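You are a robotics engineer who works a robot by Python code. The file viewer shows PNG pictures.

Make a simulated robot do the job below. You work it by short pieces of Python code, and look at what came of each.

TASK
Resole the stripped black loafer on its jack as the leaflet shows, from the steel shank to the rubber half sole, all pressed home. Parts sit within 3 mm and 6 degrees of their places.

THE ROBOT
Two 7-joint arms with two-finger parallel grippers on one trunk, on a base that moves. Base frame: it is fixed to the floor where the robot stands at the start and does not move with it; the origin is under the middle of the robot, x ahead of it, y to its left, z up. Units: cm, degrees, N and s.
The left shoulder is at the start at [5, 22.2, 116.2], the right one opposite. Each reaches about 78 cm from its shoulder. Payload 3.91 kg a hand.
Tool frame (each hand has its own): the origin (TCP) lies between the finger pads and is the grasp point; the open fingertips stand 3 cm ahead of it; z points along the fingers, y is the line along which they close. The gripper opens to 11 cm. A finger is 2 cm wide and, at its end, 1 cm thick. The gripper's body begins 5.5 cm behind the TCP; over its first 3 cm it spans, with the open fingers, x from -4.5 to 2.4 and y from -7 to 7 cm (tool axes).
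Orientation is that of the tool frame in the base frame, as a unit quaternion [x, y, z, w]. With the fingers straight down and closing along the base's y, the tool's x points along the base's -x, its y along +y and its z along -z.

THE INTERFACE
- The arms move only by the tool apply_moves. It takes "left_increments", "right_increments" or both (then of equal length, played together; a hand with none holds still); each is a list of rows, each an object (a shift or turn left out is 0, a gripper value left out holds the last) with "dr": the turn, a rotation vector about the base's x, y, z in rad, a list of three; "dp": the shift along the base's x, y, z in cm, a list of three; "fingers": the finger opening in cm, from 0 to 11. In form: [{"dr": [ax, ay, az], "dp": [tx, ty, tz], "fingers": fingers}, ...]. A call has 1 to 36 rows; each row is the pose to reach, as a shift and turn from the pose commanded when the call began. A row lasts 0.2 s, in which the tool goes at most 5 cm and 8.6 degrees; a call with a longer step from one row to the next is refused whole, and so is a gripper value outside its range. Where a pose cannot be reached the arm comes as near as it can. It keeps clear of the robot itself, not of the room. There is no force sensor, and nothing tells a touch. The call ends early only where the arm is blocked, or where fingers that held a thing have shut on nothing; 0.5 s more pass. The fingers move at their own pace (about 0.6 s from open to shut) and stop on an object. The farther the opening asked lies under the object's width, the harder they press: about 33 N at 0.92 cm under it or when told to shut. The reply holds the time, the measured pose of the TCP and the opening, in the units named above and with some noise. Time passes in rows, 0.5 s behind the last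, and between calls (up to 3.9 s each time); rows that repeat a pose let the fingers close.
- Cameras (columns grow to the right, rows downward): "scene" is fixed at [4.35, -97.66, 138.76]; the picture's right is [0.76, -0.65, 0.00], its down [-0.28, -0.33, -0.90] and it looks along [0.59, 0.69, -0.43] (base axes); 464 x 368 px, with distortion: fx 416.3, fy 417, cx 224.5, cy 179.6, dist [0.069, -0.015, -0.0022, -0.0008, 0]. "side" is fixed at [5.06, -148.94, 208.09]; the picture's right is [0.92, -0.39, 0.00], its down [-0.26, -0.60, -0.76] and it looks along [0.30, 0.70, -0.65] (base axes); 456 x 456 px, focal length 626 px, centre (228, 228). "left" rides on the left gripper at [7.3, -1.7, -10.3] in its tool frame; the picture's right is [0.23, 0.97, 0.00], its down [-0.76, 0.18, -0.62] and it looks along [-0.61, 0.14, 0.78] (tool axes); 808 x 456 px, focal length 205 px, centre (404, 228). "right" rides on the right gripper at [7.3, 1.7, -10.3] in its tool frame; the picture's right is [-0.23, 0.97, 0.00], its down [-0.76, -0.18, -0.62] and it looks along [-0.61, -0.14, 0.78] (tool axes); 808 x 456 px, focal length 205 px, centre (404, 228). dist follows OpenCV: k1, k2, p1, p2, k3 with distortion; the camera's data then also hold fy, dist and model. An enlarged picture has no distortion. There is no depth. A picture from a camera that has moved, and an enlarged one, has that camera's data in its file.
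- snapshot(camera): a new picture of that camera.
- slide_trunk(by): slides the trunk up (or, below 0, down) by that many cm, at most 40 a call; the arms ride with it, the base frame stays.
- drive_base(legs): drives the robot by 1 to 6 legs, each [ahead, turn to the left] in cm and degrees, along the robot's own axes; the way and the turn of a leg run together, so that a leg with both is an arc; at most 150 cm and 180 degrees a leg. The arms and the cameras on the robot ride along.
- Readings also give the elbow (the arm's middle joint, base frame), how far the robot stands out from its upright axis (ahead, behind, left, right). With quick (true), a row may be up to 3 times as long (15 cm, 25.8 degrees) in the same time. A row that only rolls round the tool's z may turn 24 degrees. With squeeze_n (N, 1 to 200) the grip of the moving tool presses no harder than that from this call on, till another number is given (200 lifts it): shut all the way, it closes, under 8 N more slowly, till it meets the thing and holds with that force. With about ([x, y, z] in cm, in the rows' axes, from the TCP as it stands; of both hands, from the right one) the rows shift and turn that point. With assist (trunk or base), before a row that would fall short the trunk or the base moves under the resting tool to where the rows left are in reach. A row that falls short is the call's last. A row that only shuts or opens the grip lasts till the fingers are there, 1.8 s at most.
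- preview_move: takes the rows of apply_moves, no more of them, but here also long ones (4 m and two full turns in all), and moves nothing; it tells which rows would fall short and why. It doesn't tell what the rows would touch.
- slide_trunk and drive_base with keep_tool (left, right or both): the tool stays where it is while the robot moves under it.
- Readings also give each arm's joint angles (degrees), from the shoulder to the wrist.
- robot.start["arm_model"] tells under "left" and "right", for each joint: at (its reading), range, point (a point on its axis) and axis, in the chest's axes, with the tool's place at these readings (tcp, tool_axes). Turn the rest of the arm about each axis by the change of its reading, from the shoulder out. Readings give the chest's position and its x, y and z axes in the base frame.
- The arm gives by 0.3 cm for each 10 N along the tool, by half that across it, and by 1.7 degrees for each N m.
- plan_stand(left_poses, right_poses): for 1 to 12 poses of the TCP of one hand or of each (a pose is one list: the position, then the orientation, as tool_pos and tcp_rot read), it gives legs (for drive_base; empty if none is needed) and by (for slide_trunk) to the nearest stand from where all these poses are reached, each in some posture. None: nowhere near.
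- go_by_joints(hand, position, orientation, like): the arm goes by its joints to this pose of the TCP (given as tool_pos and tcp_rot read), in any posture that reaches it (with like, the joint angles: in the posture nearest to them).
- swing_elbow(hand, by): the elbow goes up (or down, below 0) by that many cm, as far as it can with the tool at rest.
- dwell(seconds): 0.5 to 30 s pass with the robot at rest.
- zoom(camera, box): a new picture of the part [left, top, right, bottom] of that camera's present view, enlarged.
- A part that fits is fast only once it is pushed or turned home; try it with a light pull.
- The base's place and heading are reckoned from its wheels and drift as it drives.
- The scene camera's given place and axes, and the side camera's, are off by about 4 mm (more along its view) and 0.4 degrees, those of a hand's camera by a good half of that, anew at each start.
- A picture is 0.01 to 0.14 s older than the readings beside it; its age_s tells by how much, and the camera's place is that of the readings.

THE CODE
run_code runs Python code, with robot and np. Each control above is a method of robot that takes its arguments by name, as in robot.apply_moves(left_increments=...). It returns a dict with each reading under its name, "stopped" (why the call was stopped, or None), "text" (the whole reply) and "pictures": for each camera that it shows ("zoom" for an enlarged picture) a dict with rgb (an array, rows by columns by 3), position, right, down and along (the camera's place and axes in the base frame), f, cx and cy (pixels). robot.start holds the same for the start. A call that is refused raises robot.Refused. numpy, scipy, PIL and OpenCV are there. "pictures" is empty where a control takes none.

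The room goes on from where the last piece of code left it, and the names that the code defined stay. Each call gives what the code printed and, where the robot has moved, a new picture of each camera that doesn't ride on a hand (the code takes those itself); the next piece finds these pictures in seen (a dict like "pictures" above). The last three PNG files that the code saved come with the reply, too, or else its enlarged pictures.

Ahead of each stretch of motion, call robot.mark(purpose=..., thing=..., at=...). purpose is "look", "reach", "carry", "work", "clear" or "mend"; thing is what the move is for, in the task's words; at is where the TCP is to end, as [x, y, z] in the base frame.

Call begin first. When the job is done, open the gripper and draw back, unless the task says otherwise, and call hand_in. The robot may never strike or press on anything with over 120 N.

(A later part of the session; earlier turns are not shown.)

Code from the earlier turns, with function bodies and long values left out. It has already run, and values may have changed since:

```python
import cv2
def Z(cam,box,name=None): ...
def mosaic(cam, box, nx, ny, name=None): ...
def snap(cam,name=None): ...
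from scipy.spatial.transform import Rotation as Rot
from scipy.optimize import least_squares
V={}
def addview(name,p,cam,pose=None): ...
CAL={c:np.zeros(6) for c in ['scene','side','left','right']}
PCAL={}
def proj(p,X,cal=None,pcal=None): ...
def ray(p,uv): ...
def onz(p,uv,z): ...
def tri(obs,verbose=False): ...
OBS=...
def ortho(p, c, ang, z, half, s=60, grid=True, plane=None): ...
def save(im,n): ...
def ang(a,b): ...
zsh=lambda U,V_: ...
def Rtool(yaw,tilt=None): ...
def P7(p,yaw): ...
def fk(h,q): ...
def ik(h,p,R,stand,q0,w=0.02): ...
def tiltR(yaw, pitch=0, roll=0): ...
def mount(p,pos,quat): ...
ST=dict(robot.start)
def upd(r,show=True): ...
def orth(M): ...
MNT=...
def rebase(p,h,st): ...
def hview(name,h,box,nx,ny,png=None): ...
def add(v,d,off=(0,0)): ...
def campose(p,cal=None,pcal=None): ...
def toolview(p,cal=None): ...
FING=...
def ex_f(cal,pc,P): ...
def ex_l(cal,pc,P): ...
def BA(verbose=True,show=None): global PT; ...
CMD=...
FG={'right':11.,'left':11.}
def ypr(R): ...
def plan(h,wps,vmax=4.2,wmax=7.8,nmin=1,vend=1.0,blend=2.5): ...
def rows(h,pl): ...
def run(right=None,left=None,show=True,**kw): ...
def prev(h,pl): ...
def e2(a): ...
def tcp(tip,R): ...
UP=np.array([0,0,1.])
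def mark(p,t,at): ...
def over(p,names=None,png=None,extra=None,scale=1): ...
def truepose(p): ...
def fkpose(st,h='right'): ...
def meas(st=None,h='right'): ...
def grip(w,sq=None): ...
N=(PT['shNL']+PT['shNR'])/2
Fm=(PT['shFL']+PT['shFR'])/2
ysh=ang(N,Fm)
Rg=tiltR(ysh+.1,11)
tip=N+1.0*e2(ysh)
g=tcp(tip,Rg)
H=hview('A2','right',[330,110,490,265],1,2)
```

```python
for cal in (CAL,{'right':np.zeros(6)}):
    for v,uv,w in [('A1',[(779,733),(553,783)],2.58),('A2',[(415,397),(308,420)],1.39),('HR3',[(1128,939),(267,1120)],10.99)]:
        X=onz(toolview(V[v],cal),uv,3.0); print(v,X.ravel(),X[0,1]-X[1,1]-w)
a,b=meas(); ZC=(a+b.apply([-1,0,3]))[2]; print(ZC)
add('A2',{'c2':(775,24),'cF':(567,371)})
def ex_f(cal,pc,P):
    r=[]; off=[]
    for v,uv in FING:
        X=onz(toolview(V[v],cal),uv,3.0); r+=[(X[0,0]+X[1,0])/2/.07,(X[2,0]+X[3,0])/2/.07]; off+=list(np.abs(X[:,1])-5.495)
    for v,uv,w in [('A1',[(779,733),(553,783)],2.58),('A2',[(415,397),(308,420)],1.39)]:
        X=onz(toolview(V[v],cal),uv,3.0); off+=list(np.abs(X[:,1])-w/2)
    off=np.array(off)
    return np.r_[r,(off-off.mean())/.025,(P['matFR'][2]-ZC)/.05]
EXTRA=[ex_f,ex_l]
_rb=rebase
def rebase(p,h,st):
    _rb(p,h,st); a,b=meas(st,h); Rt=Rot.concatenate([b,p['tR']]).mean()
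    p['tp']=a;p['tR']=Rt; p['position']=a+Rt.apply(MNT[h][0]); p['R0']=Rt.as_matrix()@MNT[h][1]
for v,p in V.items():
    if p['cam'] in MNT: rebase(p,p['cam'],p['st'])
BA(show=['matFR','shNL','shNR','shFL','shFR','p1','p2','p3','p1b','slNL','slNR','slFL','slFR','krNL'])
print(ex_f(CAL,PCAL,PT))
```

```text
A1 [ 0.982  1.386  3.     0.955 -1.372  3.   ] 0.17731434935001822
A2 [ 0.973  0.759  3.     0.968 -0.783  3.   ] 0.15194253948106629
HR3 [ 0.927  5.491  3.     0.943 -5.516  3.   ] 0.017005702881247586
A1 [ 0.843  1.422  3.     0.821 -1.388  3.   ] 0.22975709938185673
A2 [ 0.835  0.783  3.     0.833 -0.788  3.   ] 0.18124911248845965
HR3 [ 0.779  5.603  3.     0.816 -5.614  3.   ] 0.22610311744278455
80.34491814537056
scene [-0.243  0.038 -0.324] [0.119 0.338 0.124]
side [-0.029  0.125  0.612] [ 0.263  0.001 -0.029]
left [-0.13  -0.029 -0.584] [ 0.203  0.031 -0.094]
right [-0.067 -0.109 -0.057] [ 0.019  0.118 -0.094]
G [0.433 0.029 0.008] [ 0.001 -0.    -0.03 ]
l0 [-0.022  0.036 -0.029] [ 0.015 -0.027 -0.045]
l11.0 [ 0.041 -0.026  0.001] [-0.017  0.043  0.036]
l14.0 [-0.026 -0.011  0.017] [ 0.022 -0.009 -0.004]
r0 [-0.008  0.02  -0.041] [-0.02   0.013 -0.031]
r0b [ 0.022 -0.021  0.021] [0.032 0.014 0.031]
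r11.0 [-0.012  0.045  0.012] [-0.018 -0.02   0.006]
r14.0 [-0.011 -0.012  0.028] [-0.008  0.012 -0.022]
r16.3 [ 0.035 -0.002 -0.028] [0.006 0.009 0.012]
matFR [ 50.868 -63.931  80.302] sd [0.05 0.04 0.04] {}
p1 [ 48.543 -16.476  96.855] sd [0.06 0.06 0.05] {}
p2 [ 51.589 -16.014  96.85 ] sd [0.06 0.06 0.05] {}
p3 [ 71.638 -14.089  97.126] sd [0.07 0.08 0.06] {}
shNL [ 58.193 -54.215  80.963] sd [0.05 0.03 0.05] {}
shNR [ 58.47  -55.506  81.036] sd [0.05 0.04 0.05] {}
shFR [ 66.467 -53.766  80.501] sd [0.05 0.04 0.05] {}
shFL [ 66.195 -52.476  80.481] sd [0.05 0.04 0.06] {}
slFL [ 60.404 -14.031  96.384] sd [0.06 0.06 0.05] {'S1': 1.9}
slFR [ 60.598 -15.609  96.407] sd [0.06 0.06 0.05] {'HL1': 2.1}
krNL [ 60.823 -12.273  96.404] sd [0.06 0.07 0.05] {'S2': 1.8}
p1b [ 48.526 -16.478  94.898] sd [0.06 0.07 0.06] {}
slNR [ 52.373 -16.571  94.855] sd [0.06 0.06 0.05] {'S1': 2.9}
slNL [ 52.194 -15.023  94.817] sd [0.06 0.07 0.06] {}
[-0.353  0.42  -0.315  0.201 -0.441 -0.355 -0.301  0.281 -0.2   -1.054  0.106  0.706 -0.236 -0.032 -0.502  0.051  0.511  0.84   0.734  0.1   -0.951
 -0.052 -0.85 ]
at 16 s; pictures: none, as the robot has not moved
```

```python
def T_(p,R):
    T=np.eye(4); T[:3,:3]=R.as_matrix(); T[:3,3]=p; return T
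def PR(T): return T[:3,3].copy(),Rot.from_matrix(T[:3,:3])
def E(y,p=0,r=0): return Rot.from_euler('ZYX',[y,p,r],degrees=True)
def app(T,X): return np.asarray(X,float)@T[:3,:3].T+T[:3,3]
inv=np.linalg.inv
def desc(T): return T[:3,3].round(3),Rot.from_matrix(T[:3,:3]).as_euler('ZYX',degrees=True).round(2)
N=(PT['shNL']+PT['shNR'])/2; Fm=(PT['shFL']+PT['shFR'])/2; ysh=ang(N,Fm)
Tp=T_(N,E(ysh,14)); MOD={n:app(inv(Tp),PT[n]) for n in ('shNL','shNR','shFL','shFR')}; print(MOD)
Tin=inv(T_(*meas()))@Tp
sN=(PT['slNL']+PT['slNR'])/2; sF=(PT['slFL']+PT['slFR'])/2; YS=ang(sN,sF); Ls=np.linalg.norm((sF-sN)[:2]); print(YS,Ls,ang((PT['krNL']+PT['krNR'])/2,(PT['krFL']+PT['krFR'])/2))
o=sN+e2(YS)*(Ls-MOD['shFL'][0])/2; o[2]=94.87-.1
Tg=T_(o,E(YS)); pg,Rg2=PR(Tg@inv(Tin)); print(pg,ypr(Rg2))
mark('carry','steel shank',pg+UP*.4)
c=CMD['right'][0]
pl=plan('right',[(c+[.8,.2,5],Rg),((58.5,-45,99),tiltR(10,5)),((54.5,-24,104.5),Rg2),(pg+UP*5.5,Rg2),(pg+UP*2.2,Rg2)])
r=run(right=pl)
H=hview('A3','right',[320,50,540,265],2,2); _=over(H,['p1','p2','slNL','slNR','slFL','slFR'],png='a.png',extra={n:app(T_(*meas())@Tin,X) for n,X in MOD.items()})
Hl=hview('LP1','left',[245,10,365,185],1,2); _=over(Hl,['p1','p2','p3','slNL','slNR','slFL','slFR','krNL','krFL','boltNR','boltFR'],png='b.png',extra={n:app(T_(*meas())@Tin,X) for n,X in MOD.items()})
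```

```text
{'shNL': array([ 0.011,  0.66 , -0.035]), 'shNR': array([-0.011, -0.66 ,  0.035]), 'shFL': array([8.073, 0.659, 1.478]), 'shFR': array([ 8.06 , -0.659,  1.497])}
6.7799157536221415 8.275005030721042 6.6667682595313105
[ 53.442 -15.599  97.593] [ 6.952 -3.322 -0.026]
right t 20.0 n 16 cmd [ 53.442 -15.599  99.793] [ 6.95 -3.32 -0.03] err [ 0.018 -0.001 -0.163] ypr [ 7.22 -3.45  0.13] w 1.39 q [92.0, 20.4, -87.3, 108.4, -90.6, 92.8, -86.2] elb [55.99, -44.5, 117.31] chest [16.4, -21.79, 116.33]
at 20 s; pictures: scene, side, a.png, b.png
```

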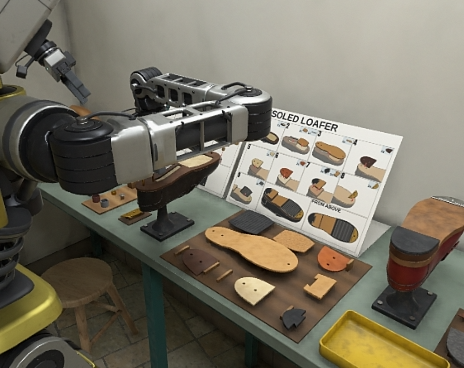

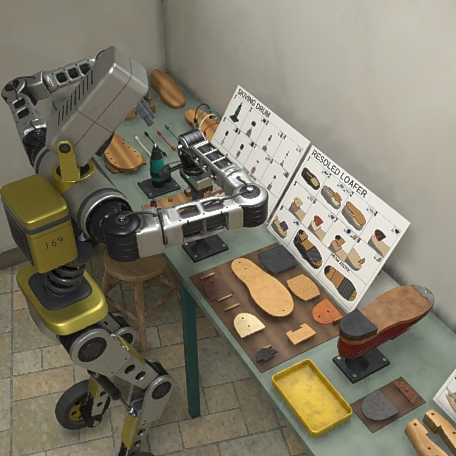

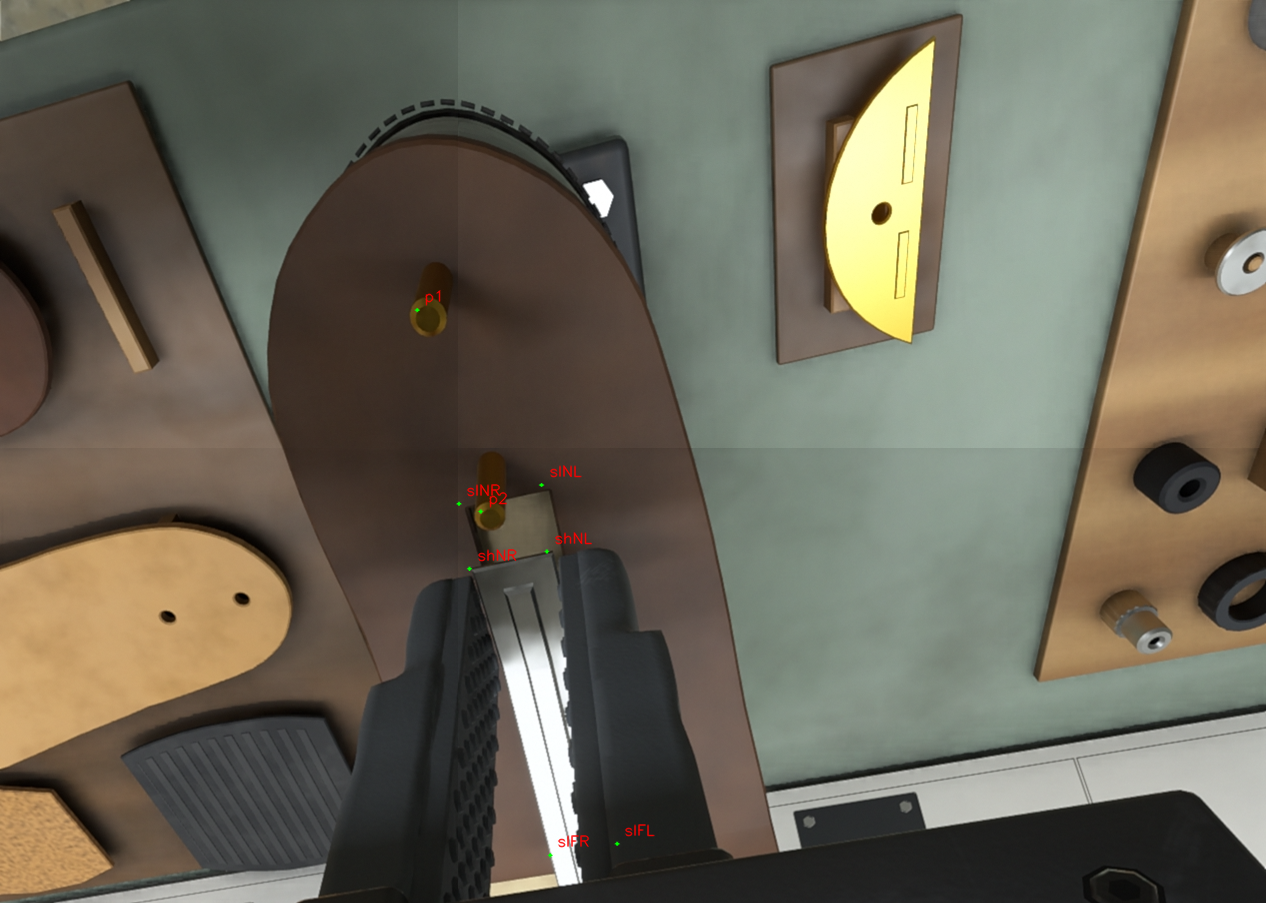

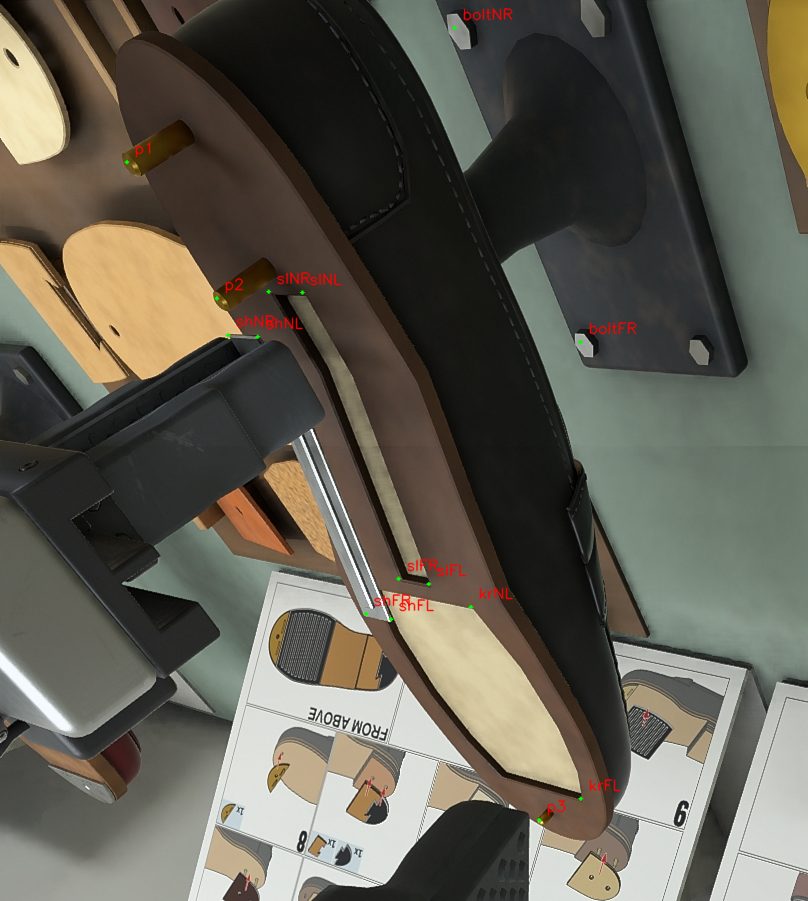

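```python
add('A3',{'p1':(428,318),'p2':(490,517),'slNR':(468,508),'slNL':(551,490),'tp':(881.5,213),'tpN':(935,38),'tpF':(912,343),'matFL':(130,83),'s1':(242,599),'s2':(168,617),'tbNR':(772,66),'tbNL':(962,15),'tbFR':(779,363),'tbFL':(934,329),'dbFR':(1039,681),'dk':(1190,488),'ds':(1154,642),'dw':(1255,262)})
add('HL3',{'tbNR':(640,189),'tbNL':(739,229),'tbFR':(566,362),'tbFL':(657,398),'dbFR':(620,694),'dk':(747,583),'ds':(696,684)})
add('LP0',{'tbFR':(799,262),'tbFL':(915,262),'dbFR':(1082,682),'dk':(1115,506),'ds':(1109,661),'dw':(1116,273)})
add('HL1',{'tbNR':(1419,303),'tbNL':(1526,313),'tbFR':(1411,461),'tbFL':(1510,472)})
add('HR1',{'tbNR':(1351,124),'tbNL':(1495,80),'tbFR':(1345,297)})
add('S2',{'dk':(298,223),'ds':(429,163),'dw':(140,285),'tbNR':(123,573),'tbNL':(65,499)}); add('S1',{'tbNR':(184,597),'tbNL':(111,556),'tbFR':(334,527),'dw':(139,397)})
add('LP1',{'boltNR':(458,31),'boltFR':(583,345),'boltFL':(699,351),'slNR':(270,294),'slNL':(304,295),'slFR':(400,580),'slFL':(430,585),'krNL':(473,608),'krFL':(581,799),'krFR':(498,775),'matBL':(647,636),'p1':(129,165),'p2':(219,300),'c1':(11,58),'s3':(114,332)})
import inspect
BA(show=['p1','p2','p3','p1b','slNL','slNR','slFL','slFR','krNL'])
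a,b=truepose(V['A3']); print(a,ypr(b),meas()[0],ypr(meas()[1]))
def crop(p,X,r=40,s=6,marks=()):
    u,v=proj(p,X) if len(X)==3 else X; u0,v0=int(round(u))-r,int(round(v))-r
    M=np.array([[s,0,-u0*s],[0,s,-v0*s]],float); im=cv2.warpAffine(p['rgb'],M,(2*r*s,2*r*s),flags=cv2.INTER_CUBIC)
    for Y in marks:
        q=(proj(p,Y)-[u0,v0])*s; cv2.circle(im,(int(q[0]),int(q[1])),2,(0,255,0),-1)
    cv2.putText(im,f'{u0},{v0} x{s}',(3,14),0,.5,(255,0,0),1); return im
W_=[app(T_(a,b)@Tin,X) for X in MOD.values()]+[PT[n] for n in ('slNL','slNR','slFL','slFR','p2')]
save(np.hstack([crop(V['A3'],(W_[0]+W_[5])/2,80,3,W_),crop(V['LP1'],W_[0],60,4,W_),crop(V['LP1'],W_[2],60,4,W_)]),'a.png')
S3=mosaic('side',[190,178,245,225],1,1); addview('S3',S3,'side'); save(crop(S3,PT['slFL']*.5+PT['slNL']*.5+UP,160,3,W_),'b.png')
```

```text
scene [-0.253 -0.004 -0.411] [0.107 0.37  0.147]
side [-0.13  -0.05   0.404] [ 0.212  0.05  -0.004]
left [-0.086  0.062 -0.591] [ 0.23   0.012 -0.061]
right [-0.07  -0.117 -0.075] [-0.022  0.116 -0.042]
G [0.428 0.082 0.008] [ 0.    -0.    -0.052]
l0 [-0.029  0.028 -0.024] [-0.004 -0.031 -0.04 ]
l11.0 [ 0.032 -0.029 -0.001] [-0.042  0.035  0.053]
l14.0 [0.002 0.007 0.024] [ 0.025  0.001 -0.008]
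l20.0 [-0.012 -0.002 -0.009] [ 0.045 -0.003 -0.009]
r0 [-0.008  0.023 -0.055] [-0.011  0.017 -0.035]
r0b [ 0.027 -0.021  0.03 ] [0.032 0.015 0.019]
r11.0 [0.009 0.063 0.02 ] [-0.005 -0.049  0.011]
r14.0 [0.    0.002 0.046] [-0.008  0.012 -0.012]
r16.3 [ 0.048  0.014 -0.013] [0.    0.01  0.016]
r20.0 [-0.092 -0.033 -0.056] [-0.025  0.01   0.002]
p1 [ 48.592 -16.42   96.868] sd [0.05 0.05 0.04] {}
p2 [ 51.641 -15.954  96.86 ] sd [0.05 0.05 0.04] {}
p3 [ 71.718 -14.043  97.131] sd [0.06 0.07 0.06] {}
slFL [ 60.467 -13.978  96.387] sd [0.05 0.05 0.05] {'S1': 1.9}
slFR [ 60.661 -15.556  96.41 ] sd [0.05 0.05 0.04] {'HL1': 2.3}
krNL [ 60.891 -12.211  96.404] sd [0.05 0.05 0.04] {'S2': 2.0}
p1b [ 48.577 -16.411  94.902] sd [0.05 0.06 0.05] {}
slNR [ 52.422 -16.503  94.869] sd [0.05 0.05 0.05] {'S1': 2.7}
slNL [ 52.241 -14.941  94.849] sd [0.05 0.05 0.05] {}
[ 53.45  -15.572  99.778] [ 7.209 -3.477  0.122] [ 53.516 -15.488  99.756] [ 7.19  -3.45   0.099]
at 20 s; pictures: a.png, b.png
```

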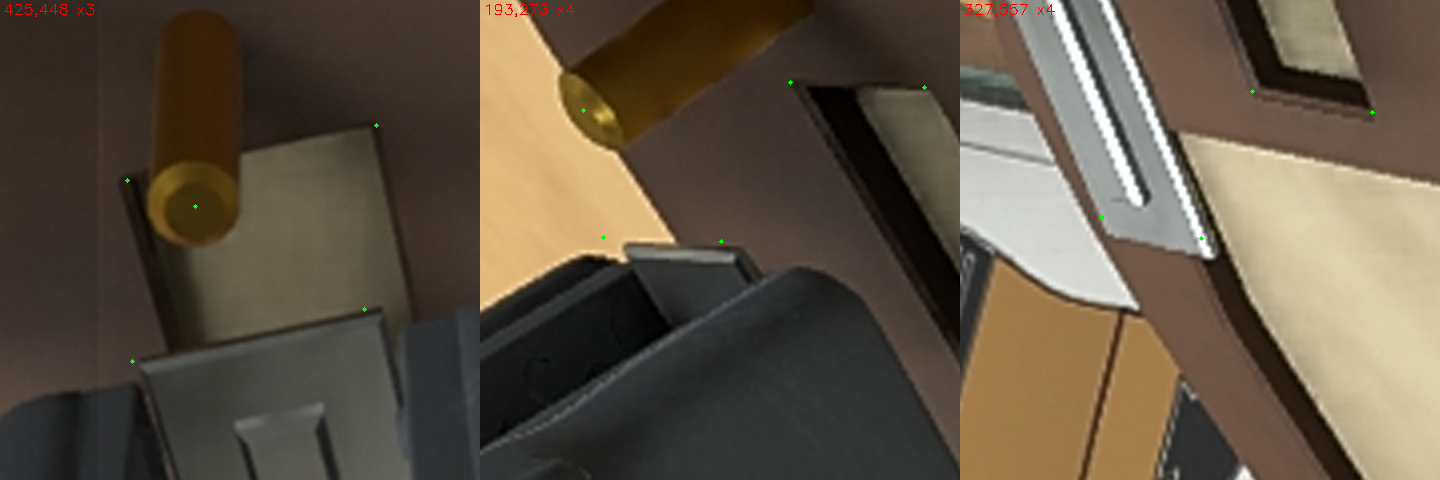

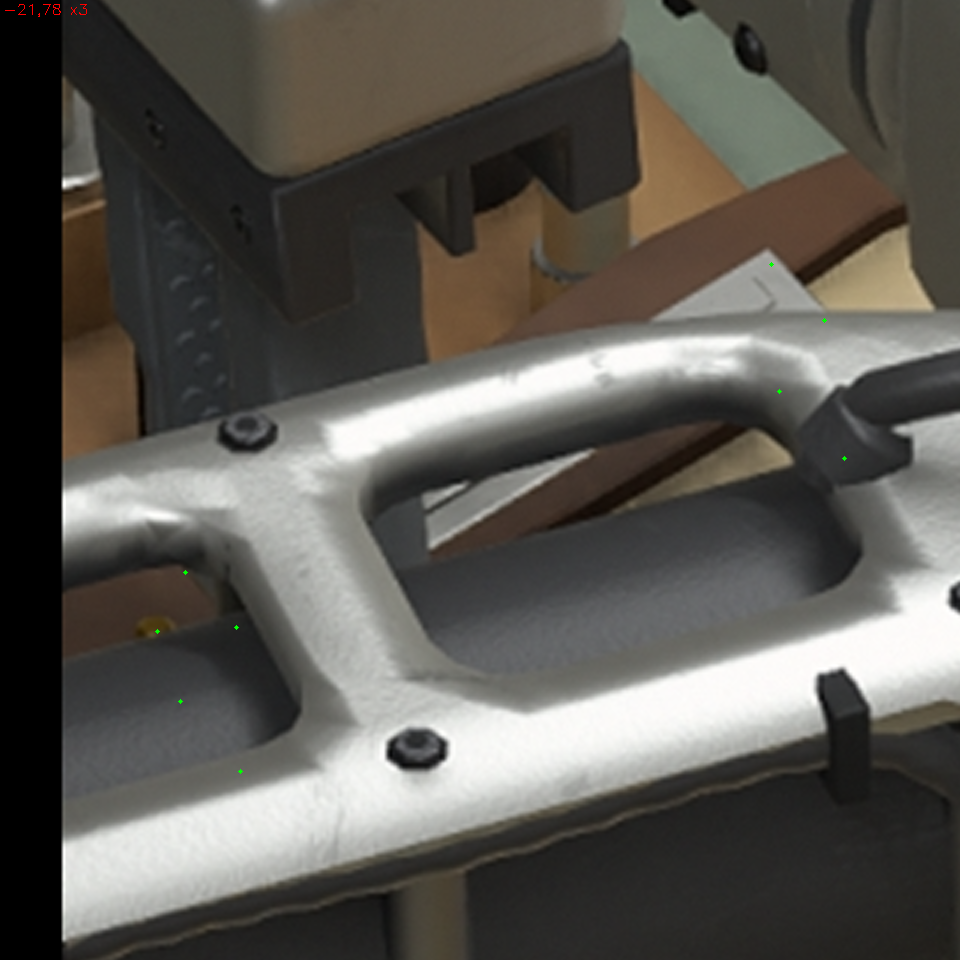

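```python
def fitpart(T0,MOD,obs,sp=.15,sr=1.5,verbose=True):
    def Tx(x): return T0@T_(x[:3],Rot.from_rotvec(np.radians(x[3:])))
    def f(x):
        T=Tx(x); return np.concatenate([proj(V[v],app(T,MOD[n]))-uv for v,d in obs.items() for n,uv in d.items()]+[x[:3]/sp,x[3:]/sr])
    s=least_squares(f,np.zeros(6),loss='soft_l1',f_scale=1.5)
    if verbose: print('fit d',s.x.round(2),'sd',np.sqrt(np.diag(inv(s.jac.T@s.jac))).round(2),'res',s.fun[:-6].round(1))
    return Tx(s.x)
MOD={'NL':[0,.66,0],'NR':[0,-.66,0],'FL':[8.07,.66,1.49],'FR':[8.07,-.66,1.49]}
Tn=fitpart(T_(a,b)@Tin,MOD,{'A3':{'NR':(471.3,569),'NL':(552,551.7)},'LP1':{'NR':(229.8,335.5),'NL':(256.8,336.3),'FL':(390.5,621.5),'FR':(363.5,615.5)},'S3':{'FL':(235,161)}})
sN=(PT['slNL']+PT['slNR'])/2; sF=(PT['slFL']+PT['slFR'])/2; YS=ang(sN,sF); Ls=np.linalg.norm((sF-sN)[:2])
o=sN+e2(YS)*(Ls-8.07)/2; o[2]=94.88-.1; Tg=T_(o,E(YS)); print(desc(Tn),desc(Tg))
Tin=inv(T_(a,b))@Tn
Tc=Tg@inv(Tn)@T_(*CMD['right']); pg,Rg2=PR(Tc); print(pg,ypr(Rg2),'tip corners at seat',app(Tg@inv(Tin),[[1,0,3],[-1,0,3]]))
```

```text
fit d [ 0.08  0.06 -0.06 -0.72 -1.21  0.54] sd [0.01 0.02 0.03 1.11 0.27 0.32] res [ 3.2  0.9 -1.1  1.  -0.2 -1.   0.3 -0.9 -1.5 -1.3  0.8 -0.  -0.2 -0. ]
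(array([ 52.471, -15.683,  96.892]), array([ 7.59, -1.36, -0.58])) (array([ 52.44, -15.71,  94.78]), array([6.62, 0.  , 0.  ]))
[ 53.484 -15.663  97.656] [ 5.958 -1.951  0.538] tip corners at seat [[ 52.604 -15.697  94.607]
 [ 54.591 -15.481  94.68 ]]
at 20 s; pictures: none, as the robot has not moved
```

```python
Tg2=T_(o+UP*.29,E(YS+.1,.7,-.4))
pg,Rg2=PR(Tg2@inv(Tn)@T_(*CMD['right']))
r=run(right=plan('right',[(pg,Rg2)],nmin=4,vend=.5))
def look(n,box=[320,50,540,265],nx=2,ny=2):
    H=hview('A%d'%n,'right',box,nx,ny,'a.png'); Hl=hview('LP%d'%n,'left',[235,2,365,190],1,2,'b.png'); return H,Hl
H,Hl=look(4)
save(np.hstack([crop(H,o+e2(YS)*3,210,2),crop(Hl,o+e2(YS)*3.7,210,2)]),'c.png')
```

```text
right t 21.1 n 4 cmd [ 53.517 -15.637  97.934] [ 6.07 -1.26  0.13] err [ 0.113 -0.003  0.046] ypr [ 6.31 -1.27  0.16] w 1.39 q [89.8, 20.9, -88.4, 107.2, -91.0, 91.4, -87.0] elb [56.07, -44.52, 116.34] chest [16.4, -21.79, 116.33]
at 21 s; pictures: scene, side, a.png, b.png, c.png
```

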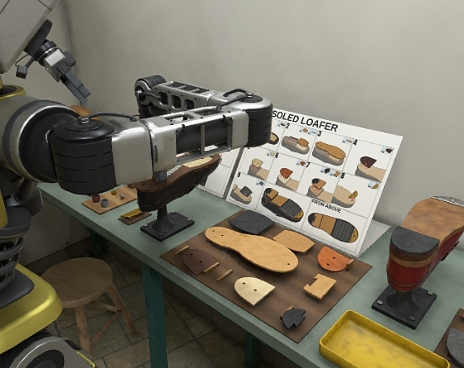

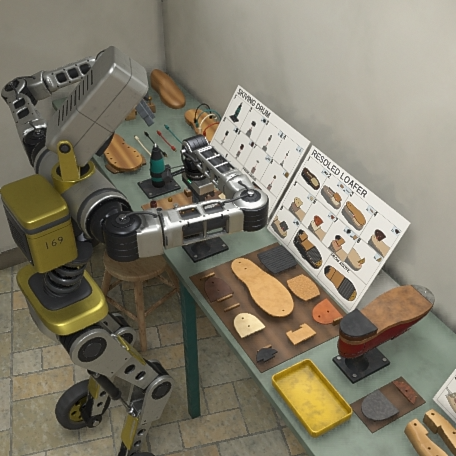

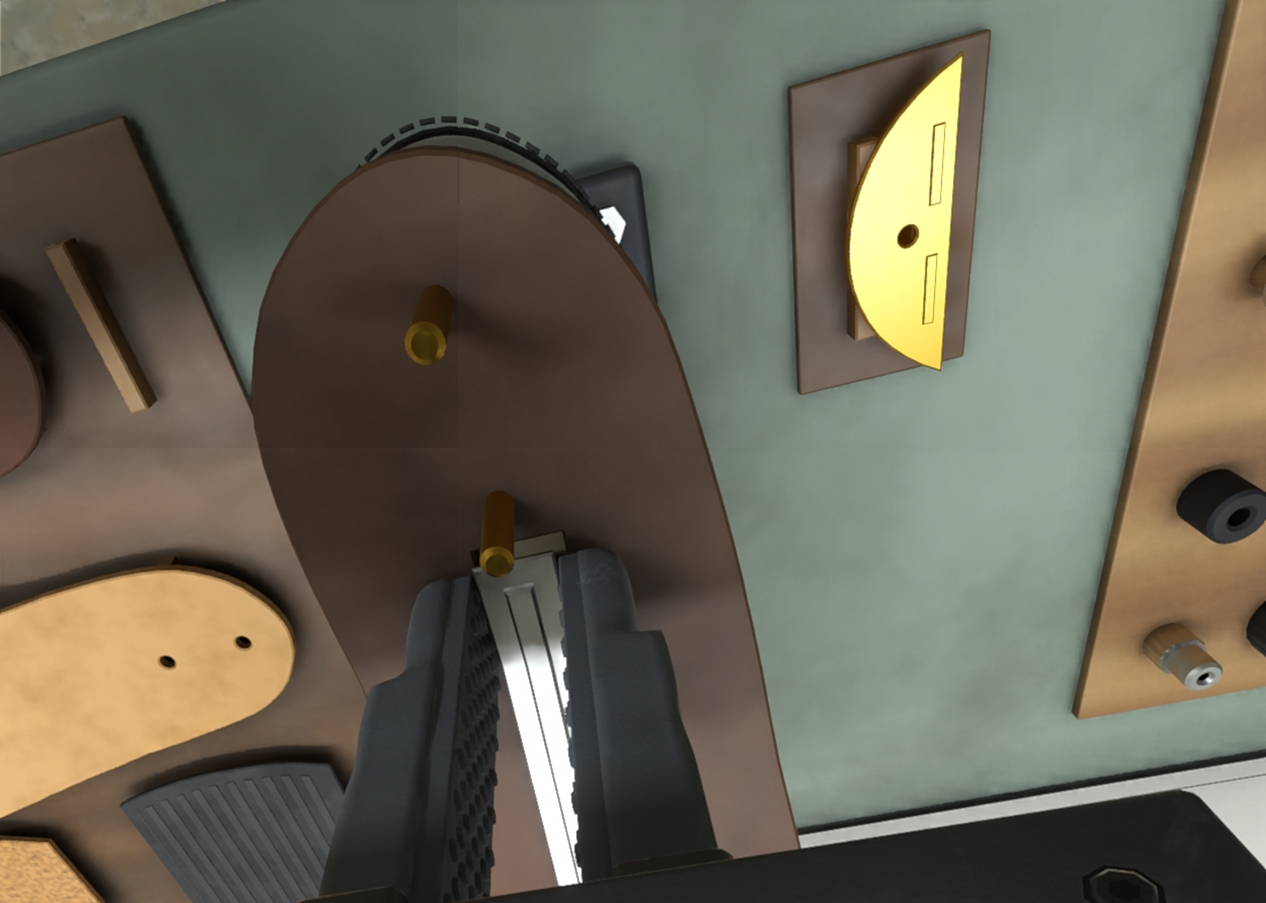

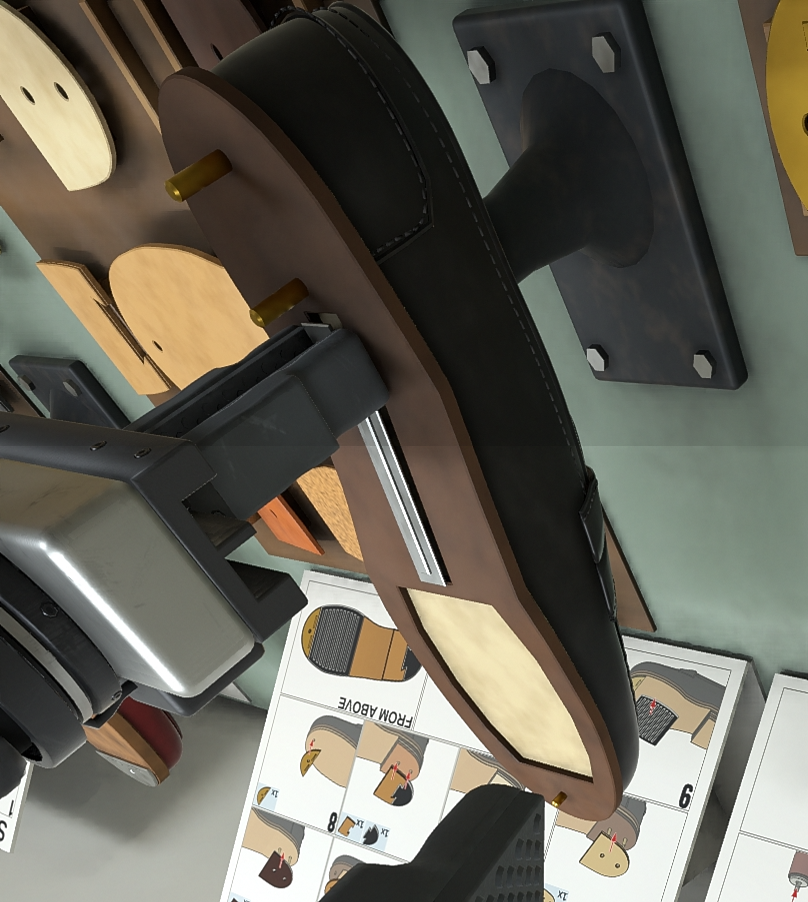

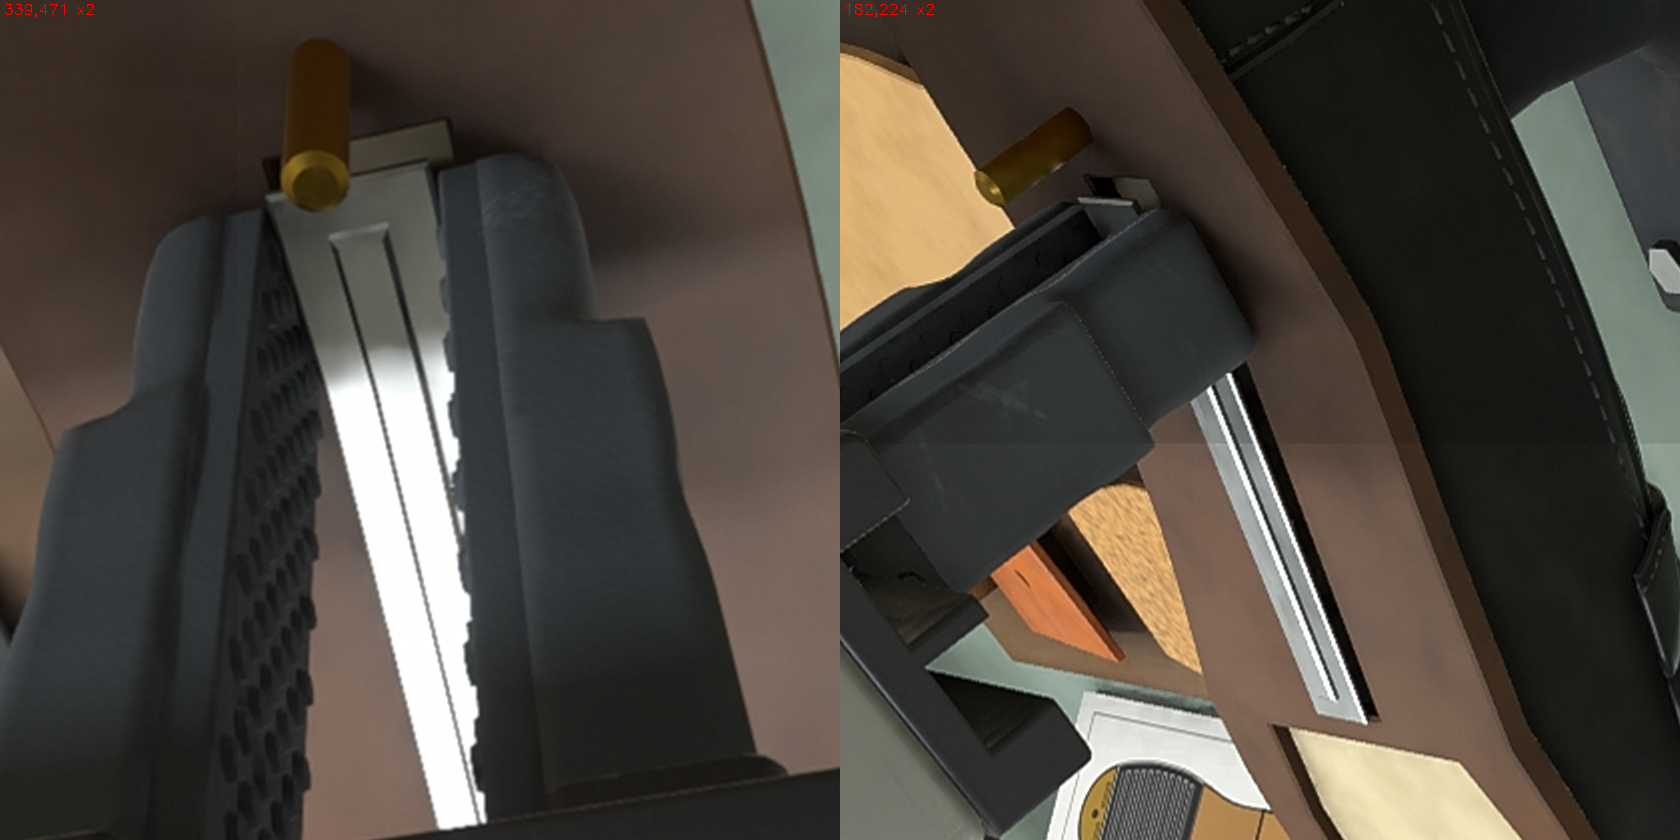

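```python
GONE={'shNL','shNR','shFL','shFR','p1b','p2b','p3b'}
AUTO=set()
def gray(p):
    if 'g' not in p: p['g']=cv2.GaussianBlur(p['rgb'].astype(np.float32),(0,0),1.0)
    return p['g']
def match(p,n,r=14,sr=22):
    X=PT[n]; C,R=campose(p)
    if (X-C)@R[:,2]<2: return None
    u,v=proj(p,X); h,w=p['rgb'].shape[:2]
    if not(r<u<w-r and r<v<h-r): return None
    d=(X-C)/np.linalg.norm(X-C); best=None
    for vn,uv in OBS[n].items():
        q=V[vn]
        if q is p or (vn,n) in AUTO: continue
        Cq=campose(q)[0]; s=d@(X-Cq)/np.linalg.norm(X-Cq)+(.03 if q['cam']==p['cam'] else 0)
        if best is None or s>best[0]: best=(s,q,uv)
    _,q,uv=best
    gx,gy=np.meshgrid(np.arange(-r,r+1),np.arange(-r,r+1))
    m=(proj(q,onz(p,np.dstack([gx+u,gy+v]),X[2]))+np.array(uv)-proj(q,X)).astype(np.float32)
    t=cv2.remap(gray(q),m[...,0],m[...,1],cv2.INTER_LINEAR,borderMode=cv2.BORDER_REPLICATE)
    k=r+sr; gx,gy=np.meshgrid(np.arange(-k,k+1),np.arange(-k,k+1))
    s=cv2.remap(gray(p),(gx+u).astype(np.float32),(gy+v).astype(np.float32),cv2.INTER_LINEAR,borderMode=cv2.BORDER_REPLICATE)
    c=cv2.matchTemplate(s,t,cv2.TM_CCOEFF_NORMED); j,i=np.unravel_index(c.argmax(),c.shape)
    if not(0<i<2*sr and 0<j<2*sr): return None
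    sub=lambda a,b,c_:.5*(a-c_)/(a-2*b+c_)
    return (u+i-sr+sub(*c[j,i-1:i+2]),v+j-sr+sub(*c[j-1:j+2,i])),c[j,i]
def locate(name,manual=None,thr=.9,skip=(),verbose=True):
    p=V[name]; ob={}
    for n in PT:
        if n in GONE or n in skip: continue
        m=match(p,n)
        if m and m[1]>thr: ob[n]=m[0]
    ob.update(manual or {})
    ns=list(ob); X=np.array([PT[n] for n in ns]); uv=np.array([ob[n] for n in ns])
    if p['pose'] is None: p['pose']=name
    ps=np.array([.08]*3+[np.radians(.08)]*3)
    f=lambda x:np.r_[(proj(p,X,None,{p['pose']:x})-uv).ravel(),x/ps]
    s=least_squares(f,np.zeros(6),x_scale=ps,loss='soft_l1',f_scale=1.5); s=least_squares(f,s.x,x_scale=ps,loss='cauchy',f_scale=2); PCAL[p['pose']]=s.x; p['ob']=ob
    if verbose: print(name,s.x[:3],np.degrees(s.x[3:]),dict(zip(ns,np.linalg.norm(s.fun[:-6].reshape(-1,2),axis=1).round(1).tolist())))
    if p['cam']=='right':
        a,b=truepose(p); print('  true',a,ypr(b).round(2),'-cmd',a-CMD['right'][0],(ypr(b)-ypr(CMD['right'][1])).round(2)); return T_(a,b)
Tt=locate('A4'); locate('LP4')
Tn=fitpart(Tt@Tin,MOD,{'A4':{'NR':(471.3,569),'NL':(552,551.7)},'LP4':{'NR':(182+(1078-840)/2,224+200/2),'NL':(182+(1132-840)/2,224+202/2),'FL':(182+(1368-840)/2,224+724/2),'FR':(182+(1316-840)/2,224+712/2)}},sp=.05,sr=.4)
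print(desc(Tn),desc(inv(Tg)@Tn),desc(inv(Tg)@Tt@Tin))
```

```text
A4 [-0.142 -0.074 -0.005] [-0.097  0.036 -0.008] {'matFL': 0.2, 's1': 0.8, 's2': 0.8, 'tp': 0.2, 'p1': 0.1, 'k1': 1.5, 'h4': 1.3, 'slNR': 0.6, 'tpN': 0.2, 'tpF': 0.4, 'tbNR': 0.5, 'tbNL': 1.0, 'tbFR': 0.2, 'tbFL': 0.4, 'dbFR': 0.4, 'dk': 1.1, 'ds': 1.1}
  true [ 53.636 -15.73   97.992] [ 6.33 -1.37  0.17] -cmd [ 0.119 -0.093  0.058] [ 0.26 -0.11  0.04]
LP4 [-0.045 -0.033 -0.003] [ 0.034  0.003 -0.03 ] {'matBR': 2.3, 'matBL': 1.2, 's3': 1.2, 'c1': 0.6, 'c2': 0.9, 'p1': 0.7, 'p2': 0.6, 'boltNL': 0.5, 'boltFL': 0.5, 'boltFR': 1.3, 'boltNR': 0.1, 'cF': 0.7, 'oR': 2.1, 'lA': 1.2, 'lG': 1.9, 'k3': 0.6, 'k4': 2.1, 'h3': 20.9, 'krNL': 0.4, 'krNR': 1.7, 'krFL': 0.5, 'krFR': 0.4, 'tbFR': 2.2}
fit d [-0.01 -0.    0.   -0.07 -0.12 -0.19] sd [0.01 0.02 0.02 0.39 0.28 0.32] res [ 2.9  0.4 -1.3  0.7  0.4 -1.  -0.5 -0.7 -1.2 -1.   1.5  0.6]
(array([ 52.541, -15.838,  95.147]), array([ 6.53,  0.62, -0.59])) (array([ 0.086, -0.139,  0.367]), array([-0.09,  0.62, -0.59])) (array([ 0.095, -0.137,  0.365]), array([ 0.1 ,  0.74, -0.52]))
at 21 s; pictures: none, as the robot has not moved
```

```python
def nudge(du=0,dv=0,dz=0,dyaw=0,n=2,f=None,dpitch=0):
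    p=CMD['right'][0]+du*e2(YS)+dv*e2(YS+90)+dz*UP; R=E(dyaw)*Rot.from_rotvec(np.radians(dpitch)*e2(YS+90))*CMD['right'][1]
    return run(right=plan('right',[(p,R,f)],nmin=n,vend=.5))
r=nudge(-.09,.14,-.08)
def look(n,box=[320,50,540,265],nx=2,ny=2,sv=False):
    H=hview('A%d'%n,'right',box,nx,ny,'a.png' if sv else None); Hl=hview('LP%d'%n,'left',[235,2,365,190],1,2,'b.png' if sv else None); return H,Hl
H,Hl=look(5); Tt=locate('A5'); print(desc(inv(Tg)@Tt@Tin))
save(np.hstack([crop(H,o+e2(YS)*3,210,2),crop(Hl,o+e2(YS)*3.7,210,2)]),'c.png')
```

```text
right t 21.6 n 2 cmd [ 53.411 -15.509  97.854] [ 6.07 -1.26  0.13] err [ 0.059 -0.181  0.006] ypr [ 6.31 -1.27  0.05] w 1.39 q [89.7, 20.7, -88.5, 107.3, -91.2, 91.4, -86.8] elb [55.98, -44.65, 115.89] chest [16.41, -21.79, 116.33]
A5 [-0.09  -0.013  0.012] [-0.077  0.063  0.054] {'matFL': 0.5, 's1': 0.9, 's2': 0.9, 'tp': 0.1, 'p1': 0.4, 'k1': 1.2, 'h4': 0.9, 'tpN': 0.3, 'tpF': 0.3, 'tbNR': 0.6, 'tbNL': 1.1, 'tbFR': 0.3, 'tbFL': 0.3, 'dbFR': 0.5, 'dk': 1.4, 'ds': 1.3}
  true [ 53.564 -15.671  97.902] [ 6.35 -1.4   0.13] -cmd [ 0.153 -0.163  0.048] [ 0.27 -0.15 -0.  ]
(array([ 0.033, -0.072,  0.273]), array([ 0.11,  0.71, -0.56]))
at 22 s; pictures: scene, side, c.png
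```

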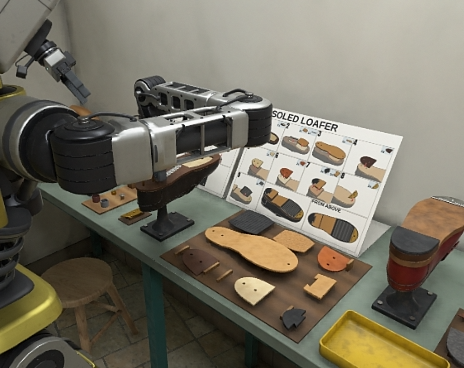

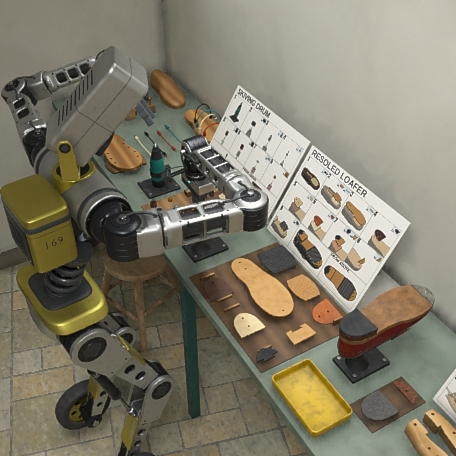

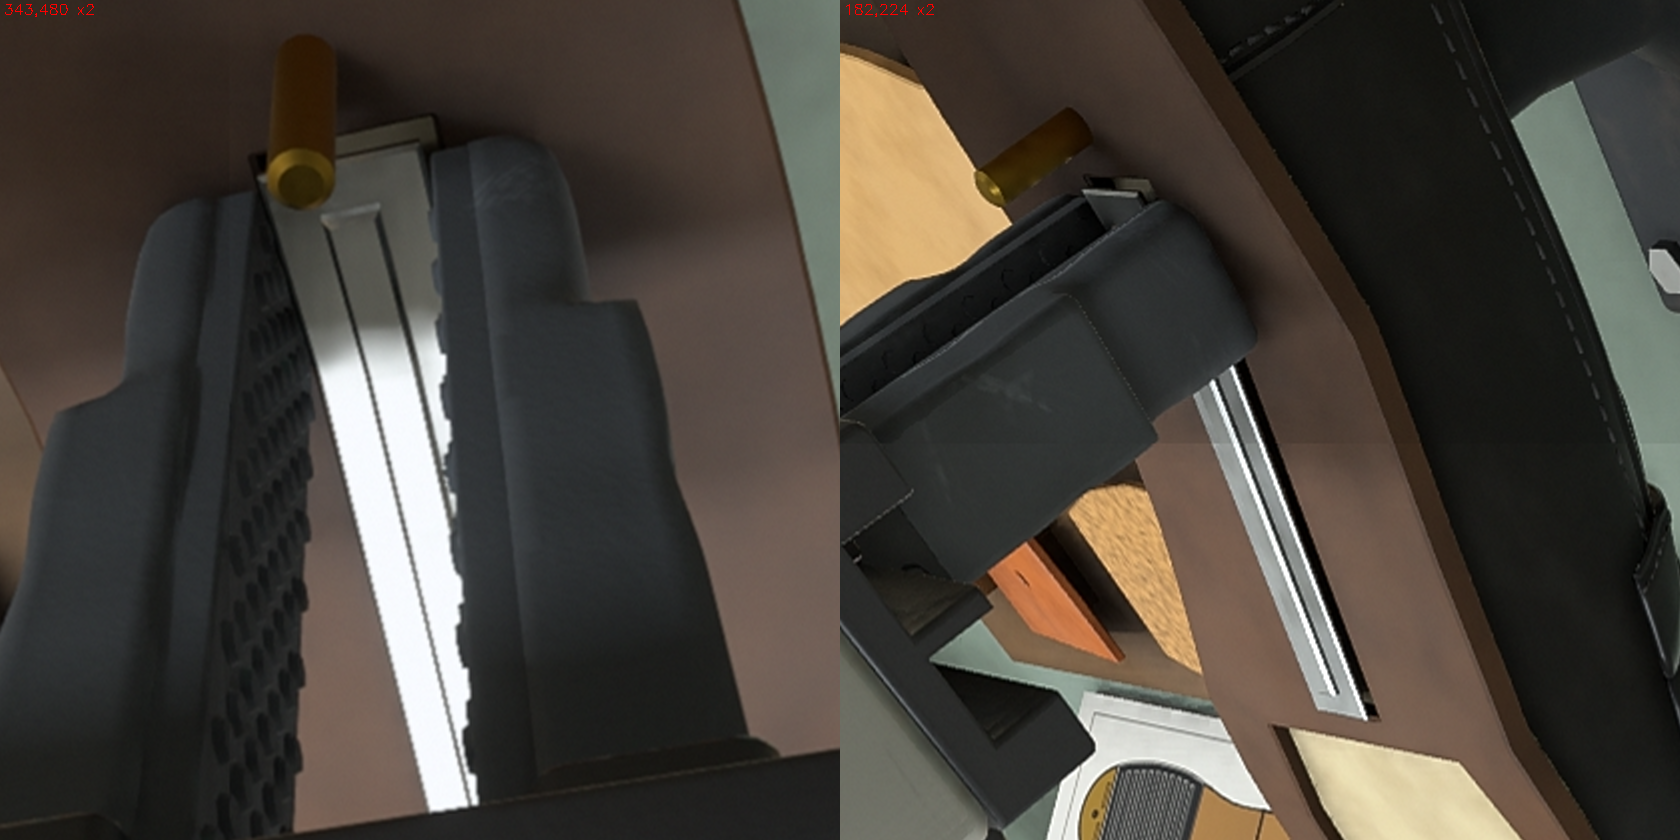

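```python
r=grip(2.3)
H,Hl=look(6); Tt=locate('A6'); locate('LP6')
save(np.hstack([crop(H,o+e2(YS)*3,210,2),crop(Hl,o+e2(YS)*3.7,210,2)]),'c.png')
_=Z('scene',[140,140,225,205],'a.png')
```

```text
grip 22.2 None 2.26 err [ 0.154 -0.082  0.055]
A6 [-0.085 -0.046 -0.009] [-0.106  0.05   0.037] {'matFL': 0.7, 's1': 0.7, 's2': 0.8, 'tp': 0.3, 'p1': 0.5, 'k1': 1.4, 'h4': 1.3, 'slNR': 2.0, 'slNL': 1.1, 'tpN': 0.1, 'tpF': 0.4, 'tbNR': 0.7, 'tbNL': 1.1, 'tbFR': 0.3, 'tbFL': 0.3, 'dbFR': 0.4, 'dk': 1.4, 'ds': 1.4}
  true [ 53.535 -15.661  97.901] [ 6.33 -1.4   0.09] -cmd [ 0.123 -0.152  0.047] [ 0.25 -0.14 -0.04]
LP6 [-0.04  -0.039 -0.012] [ 0.042  0.009 -0.045] {'matBL': 1.4, 's3': 1.2, 'c1': 0.8, 'c2': 0.9, 'p1': 0.7, 'p2': 0.6, 'boltNL': 0.9, 'boltFL': 0.9, 'boltFR': 1.0, 'boltNR': 0.5, 'cF': 0.9, 'oR': 2.0, 'lA': 1.4, 'lG': 2.9, 'k3': 0.6, 'k4': 6.5, 'h3': 17.6, 'slFL': 0.5, 'slFR': 1.3, 'krNL': 0.4, 'krNR': 1.7, 'krFL': 0.6, 'krFR': 0.5, 'tbFR': 1.9}
at 22 s; pictures: scene, side, c.png, a.png
```

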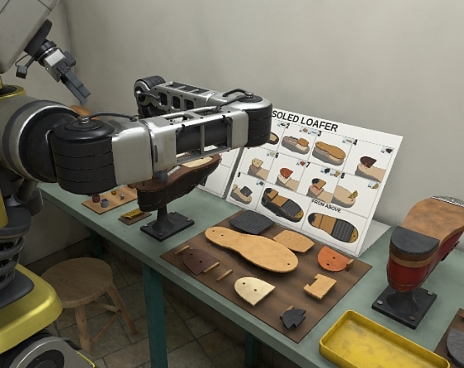

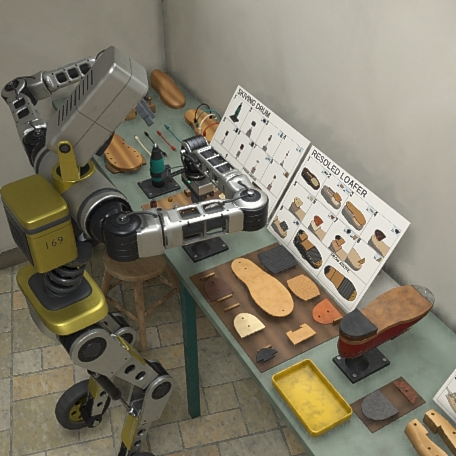

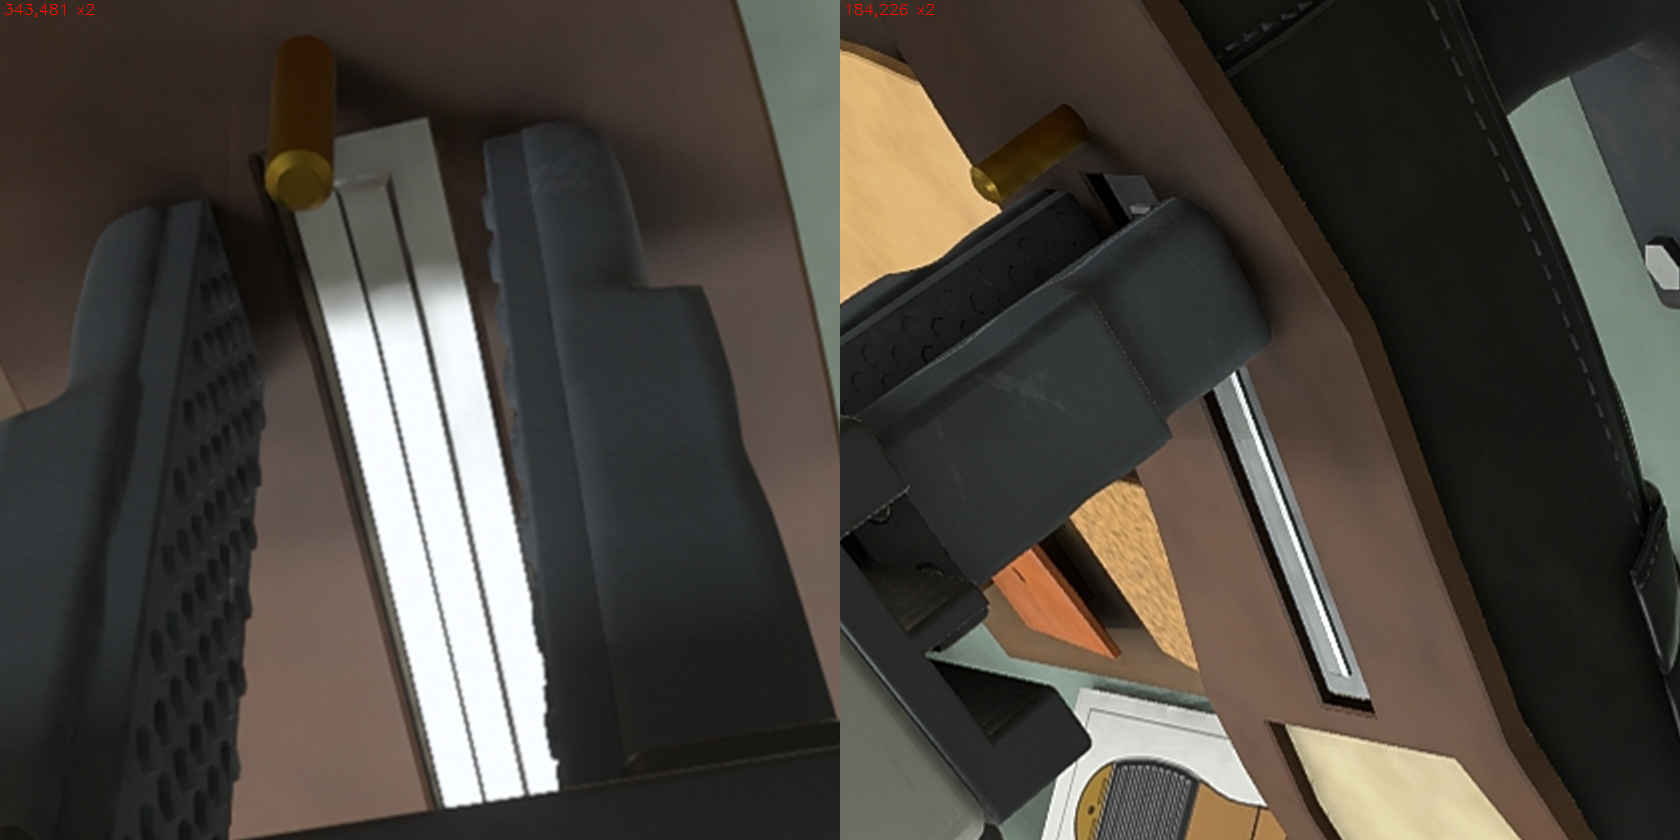

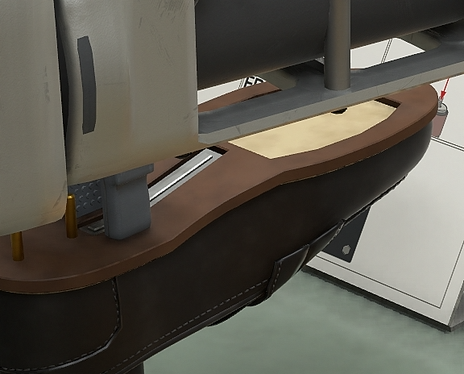

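```python
Rp=tiltR(YS-.2,-12)
c=o+e2(YS)*3.9; c[2]=94.76+(3.9-2.1)*.25
pp=tcp(c-2.8*e2(YS+90)+[-.08,.08,0],Rp); ax=Rp.apply([0,0,1])
mark('work','steel shank',pp)
r=run(right=plan('right',[(CMD['right'][0]+[.4,0,1.6],tiltR(YS-.2,-4),3.2),(pp-ax*1.3,Rp,4.6),(pp-ax*.6,Rp)],nmin=6,vend=.5,blend=.8))
H,Hl=look(7); Tt=locate('A7')
print(app(inv(Tg)@Tt,[[0,2.3,3],[0,3.3,3]]))
save(np.hstack([crop(H,o+e2(YS)*3,210,2),crop(Hl,o+e2(YS)*3.7,210,2)]),'c.png')
```

```text
right t 23.9 n 6 cmd [ 55.813 -18.045  98.731] [  6.42 -12.    -0.  ] err [0.007 0.025 0.159] ypr [  6.57 -12.3   -0.02] w 4.57 q [92.3, 26.0, -90.3, 114.4, -100.0, 90.8, -85.1] elb [55.62, -47.22, 117.11] chest [16.4, -21.79, 116.33]
A7 [-0.071 -0.089  0.04 ] [-0.106 -0.056 -0.037] {'matBL': 0.1, 's1': 1.1, 's2': 1.1, 'k1': 1.4, 'k2': 0.4, 'h3': 24.2, 'h4': 1.6, 'slFR': 3.1, 'krNR': 2.1, 'tpF': 0.7, 'tbFL': 0.0, 'dbFR': 1.3}
  true [ 55.874 -18.065  98.782] [  6.5  -12.37  -0.08] -cmd [ 0.062 -0.019  0.05 ] [ 0.08 -0.37 -0.08]
[[ 3.789 -0.441  1.068]
 [ 3.791  0.559  1.067]]
at 24 s; pictures: scene, side, c.png
```

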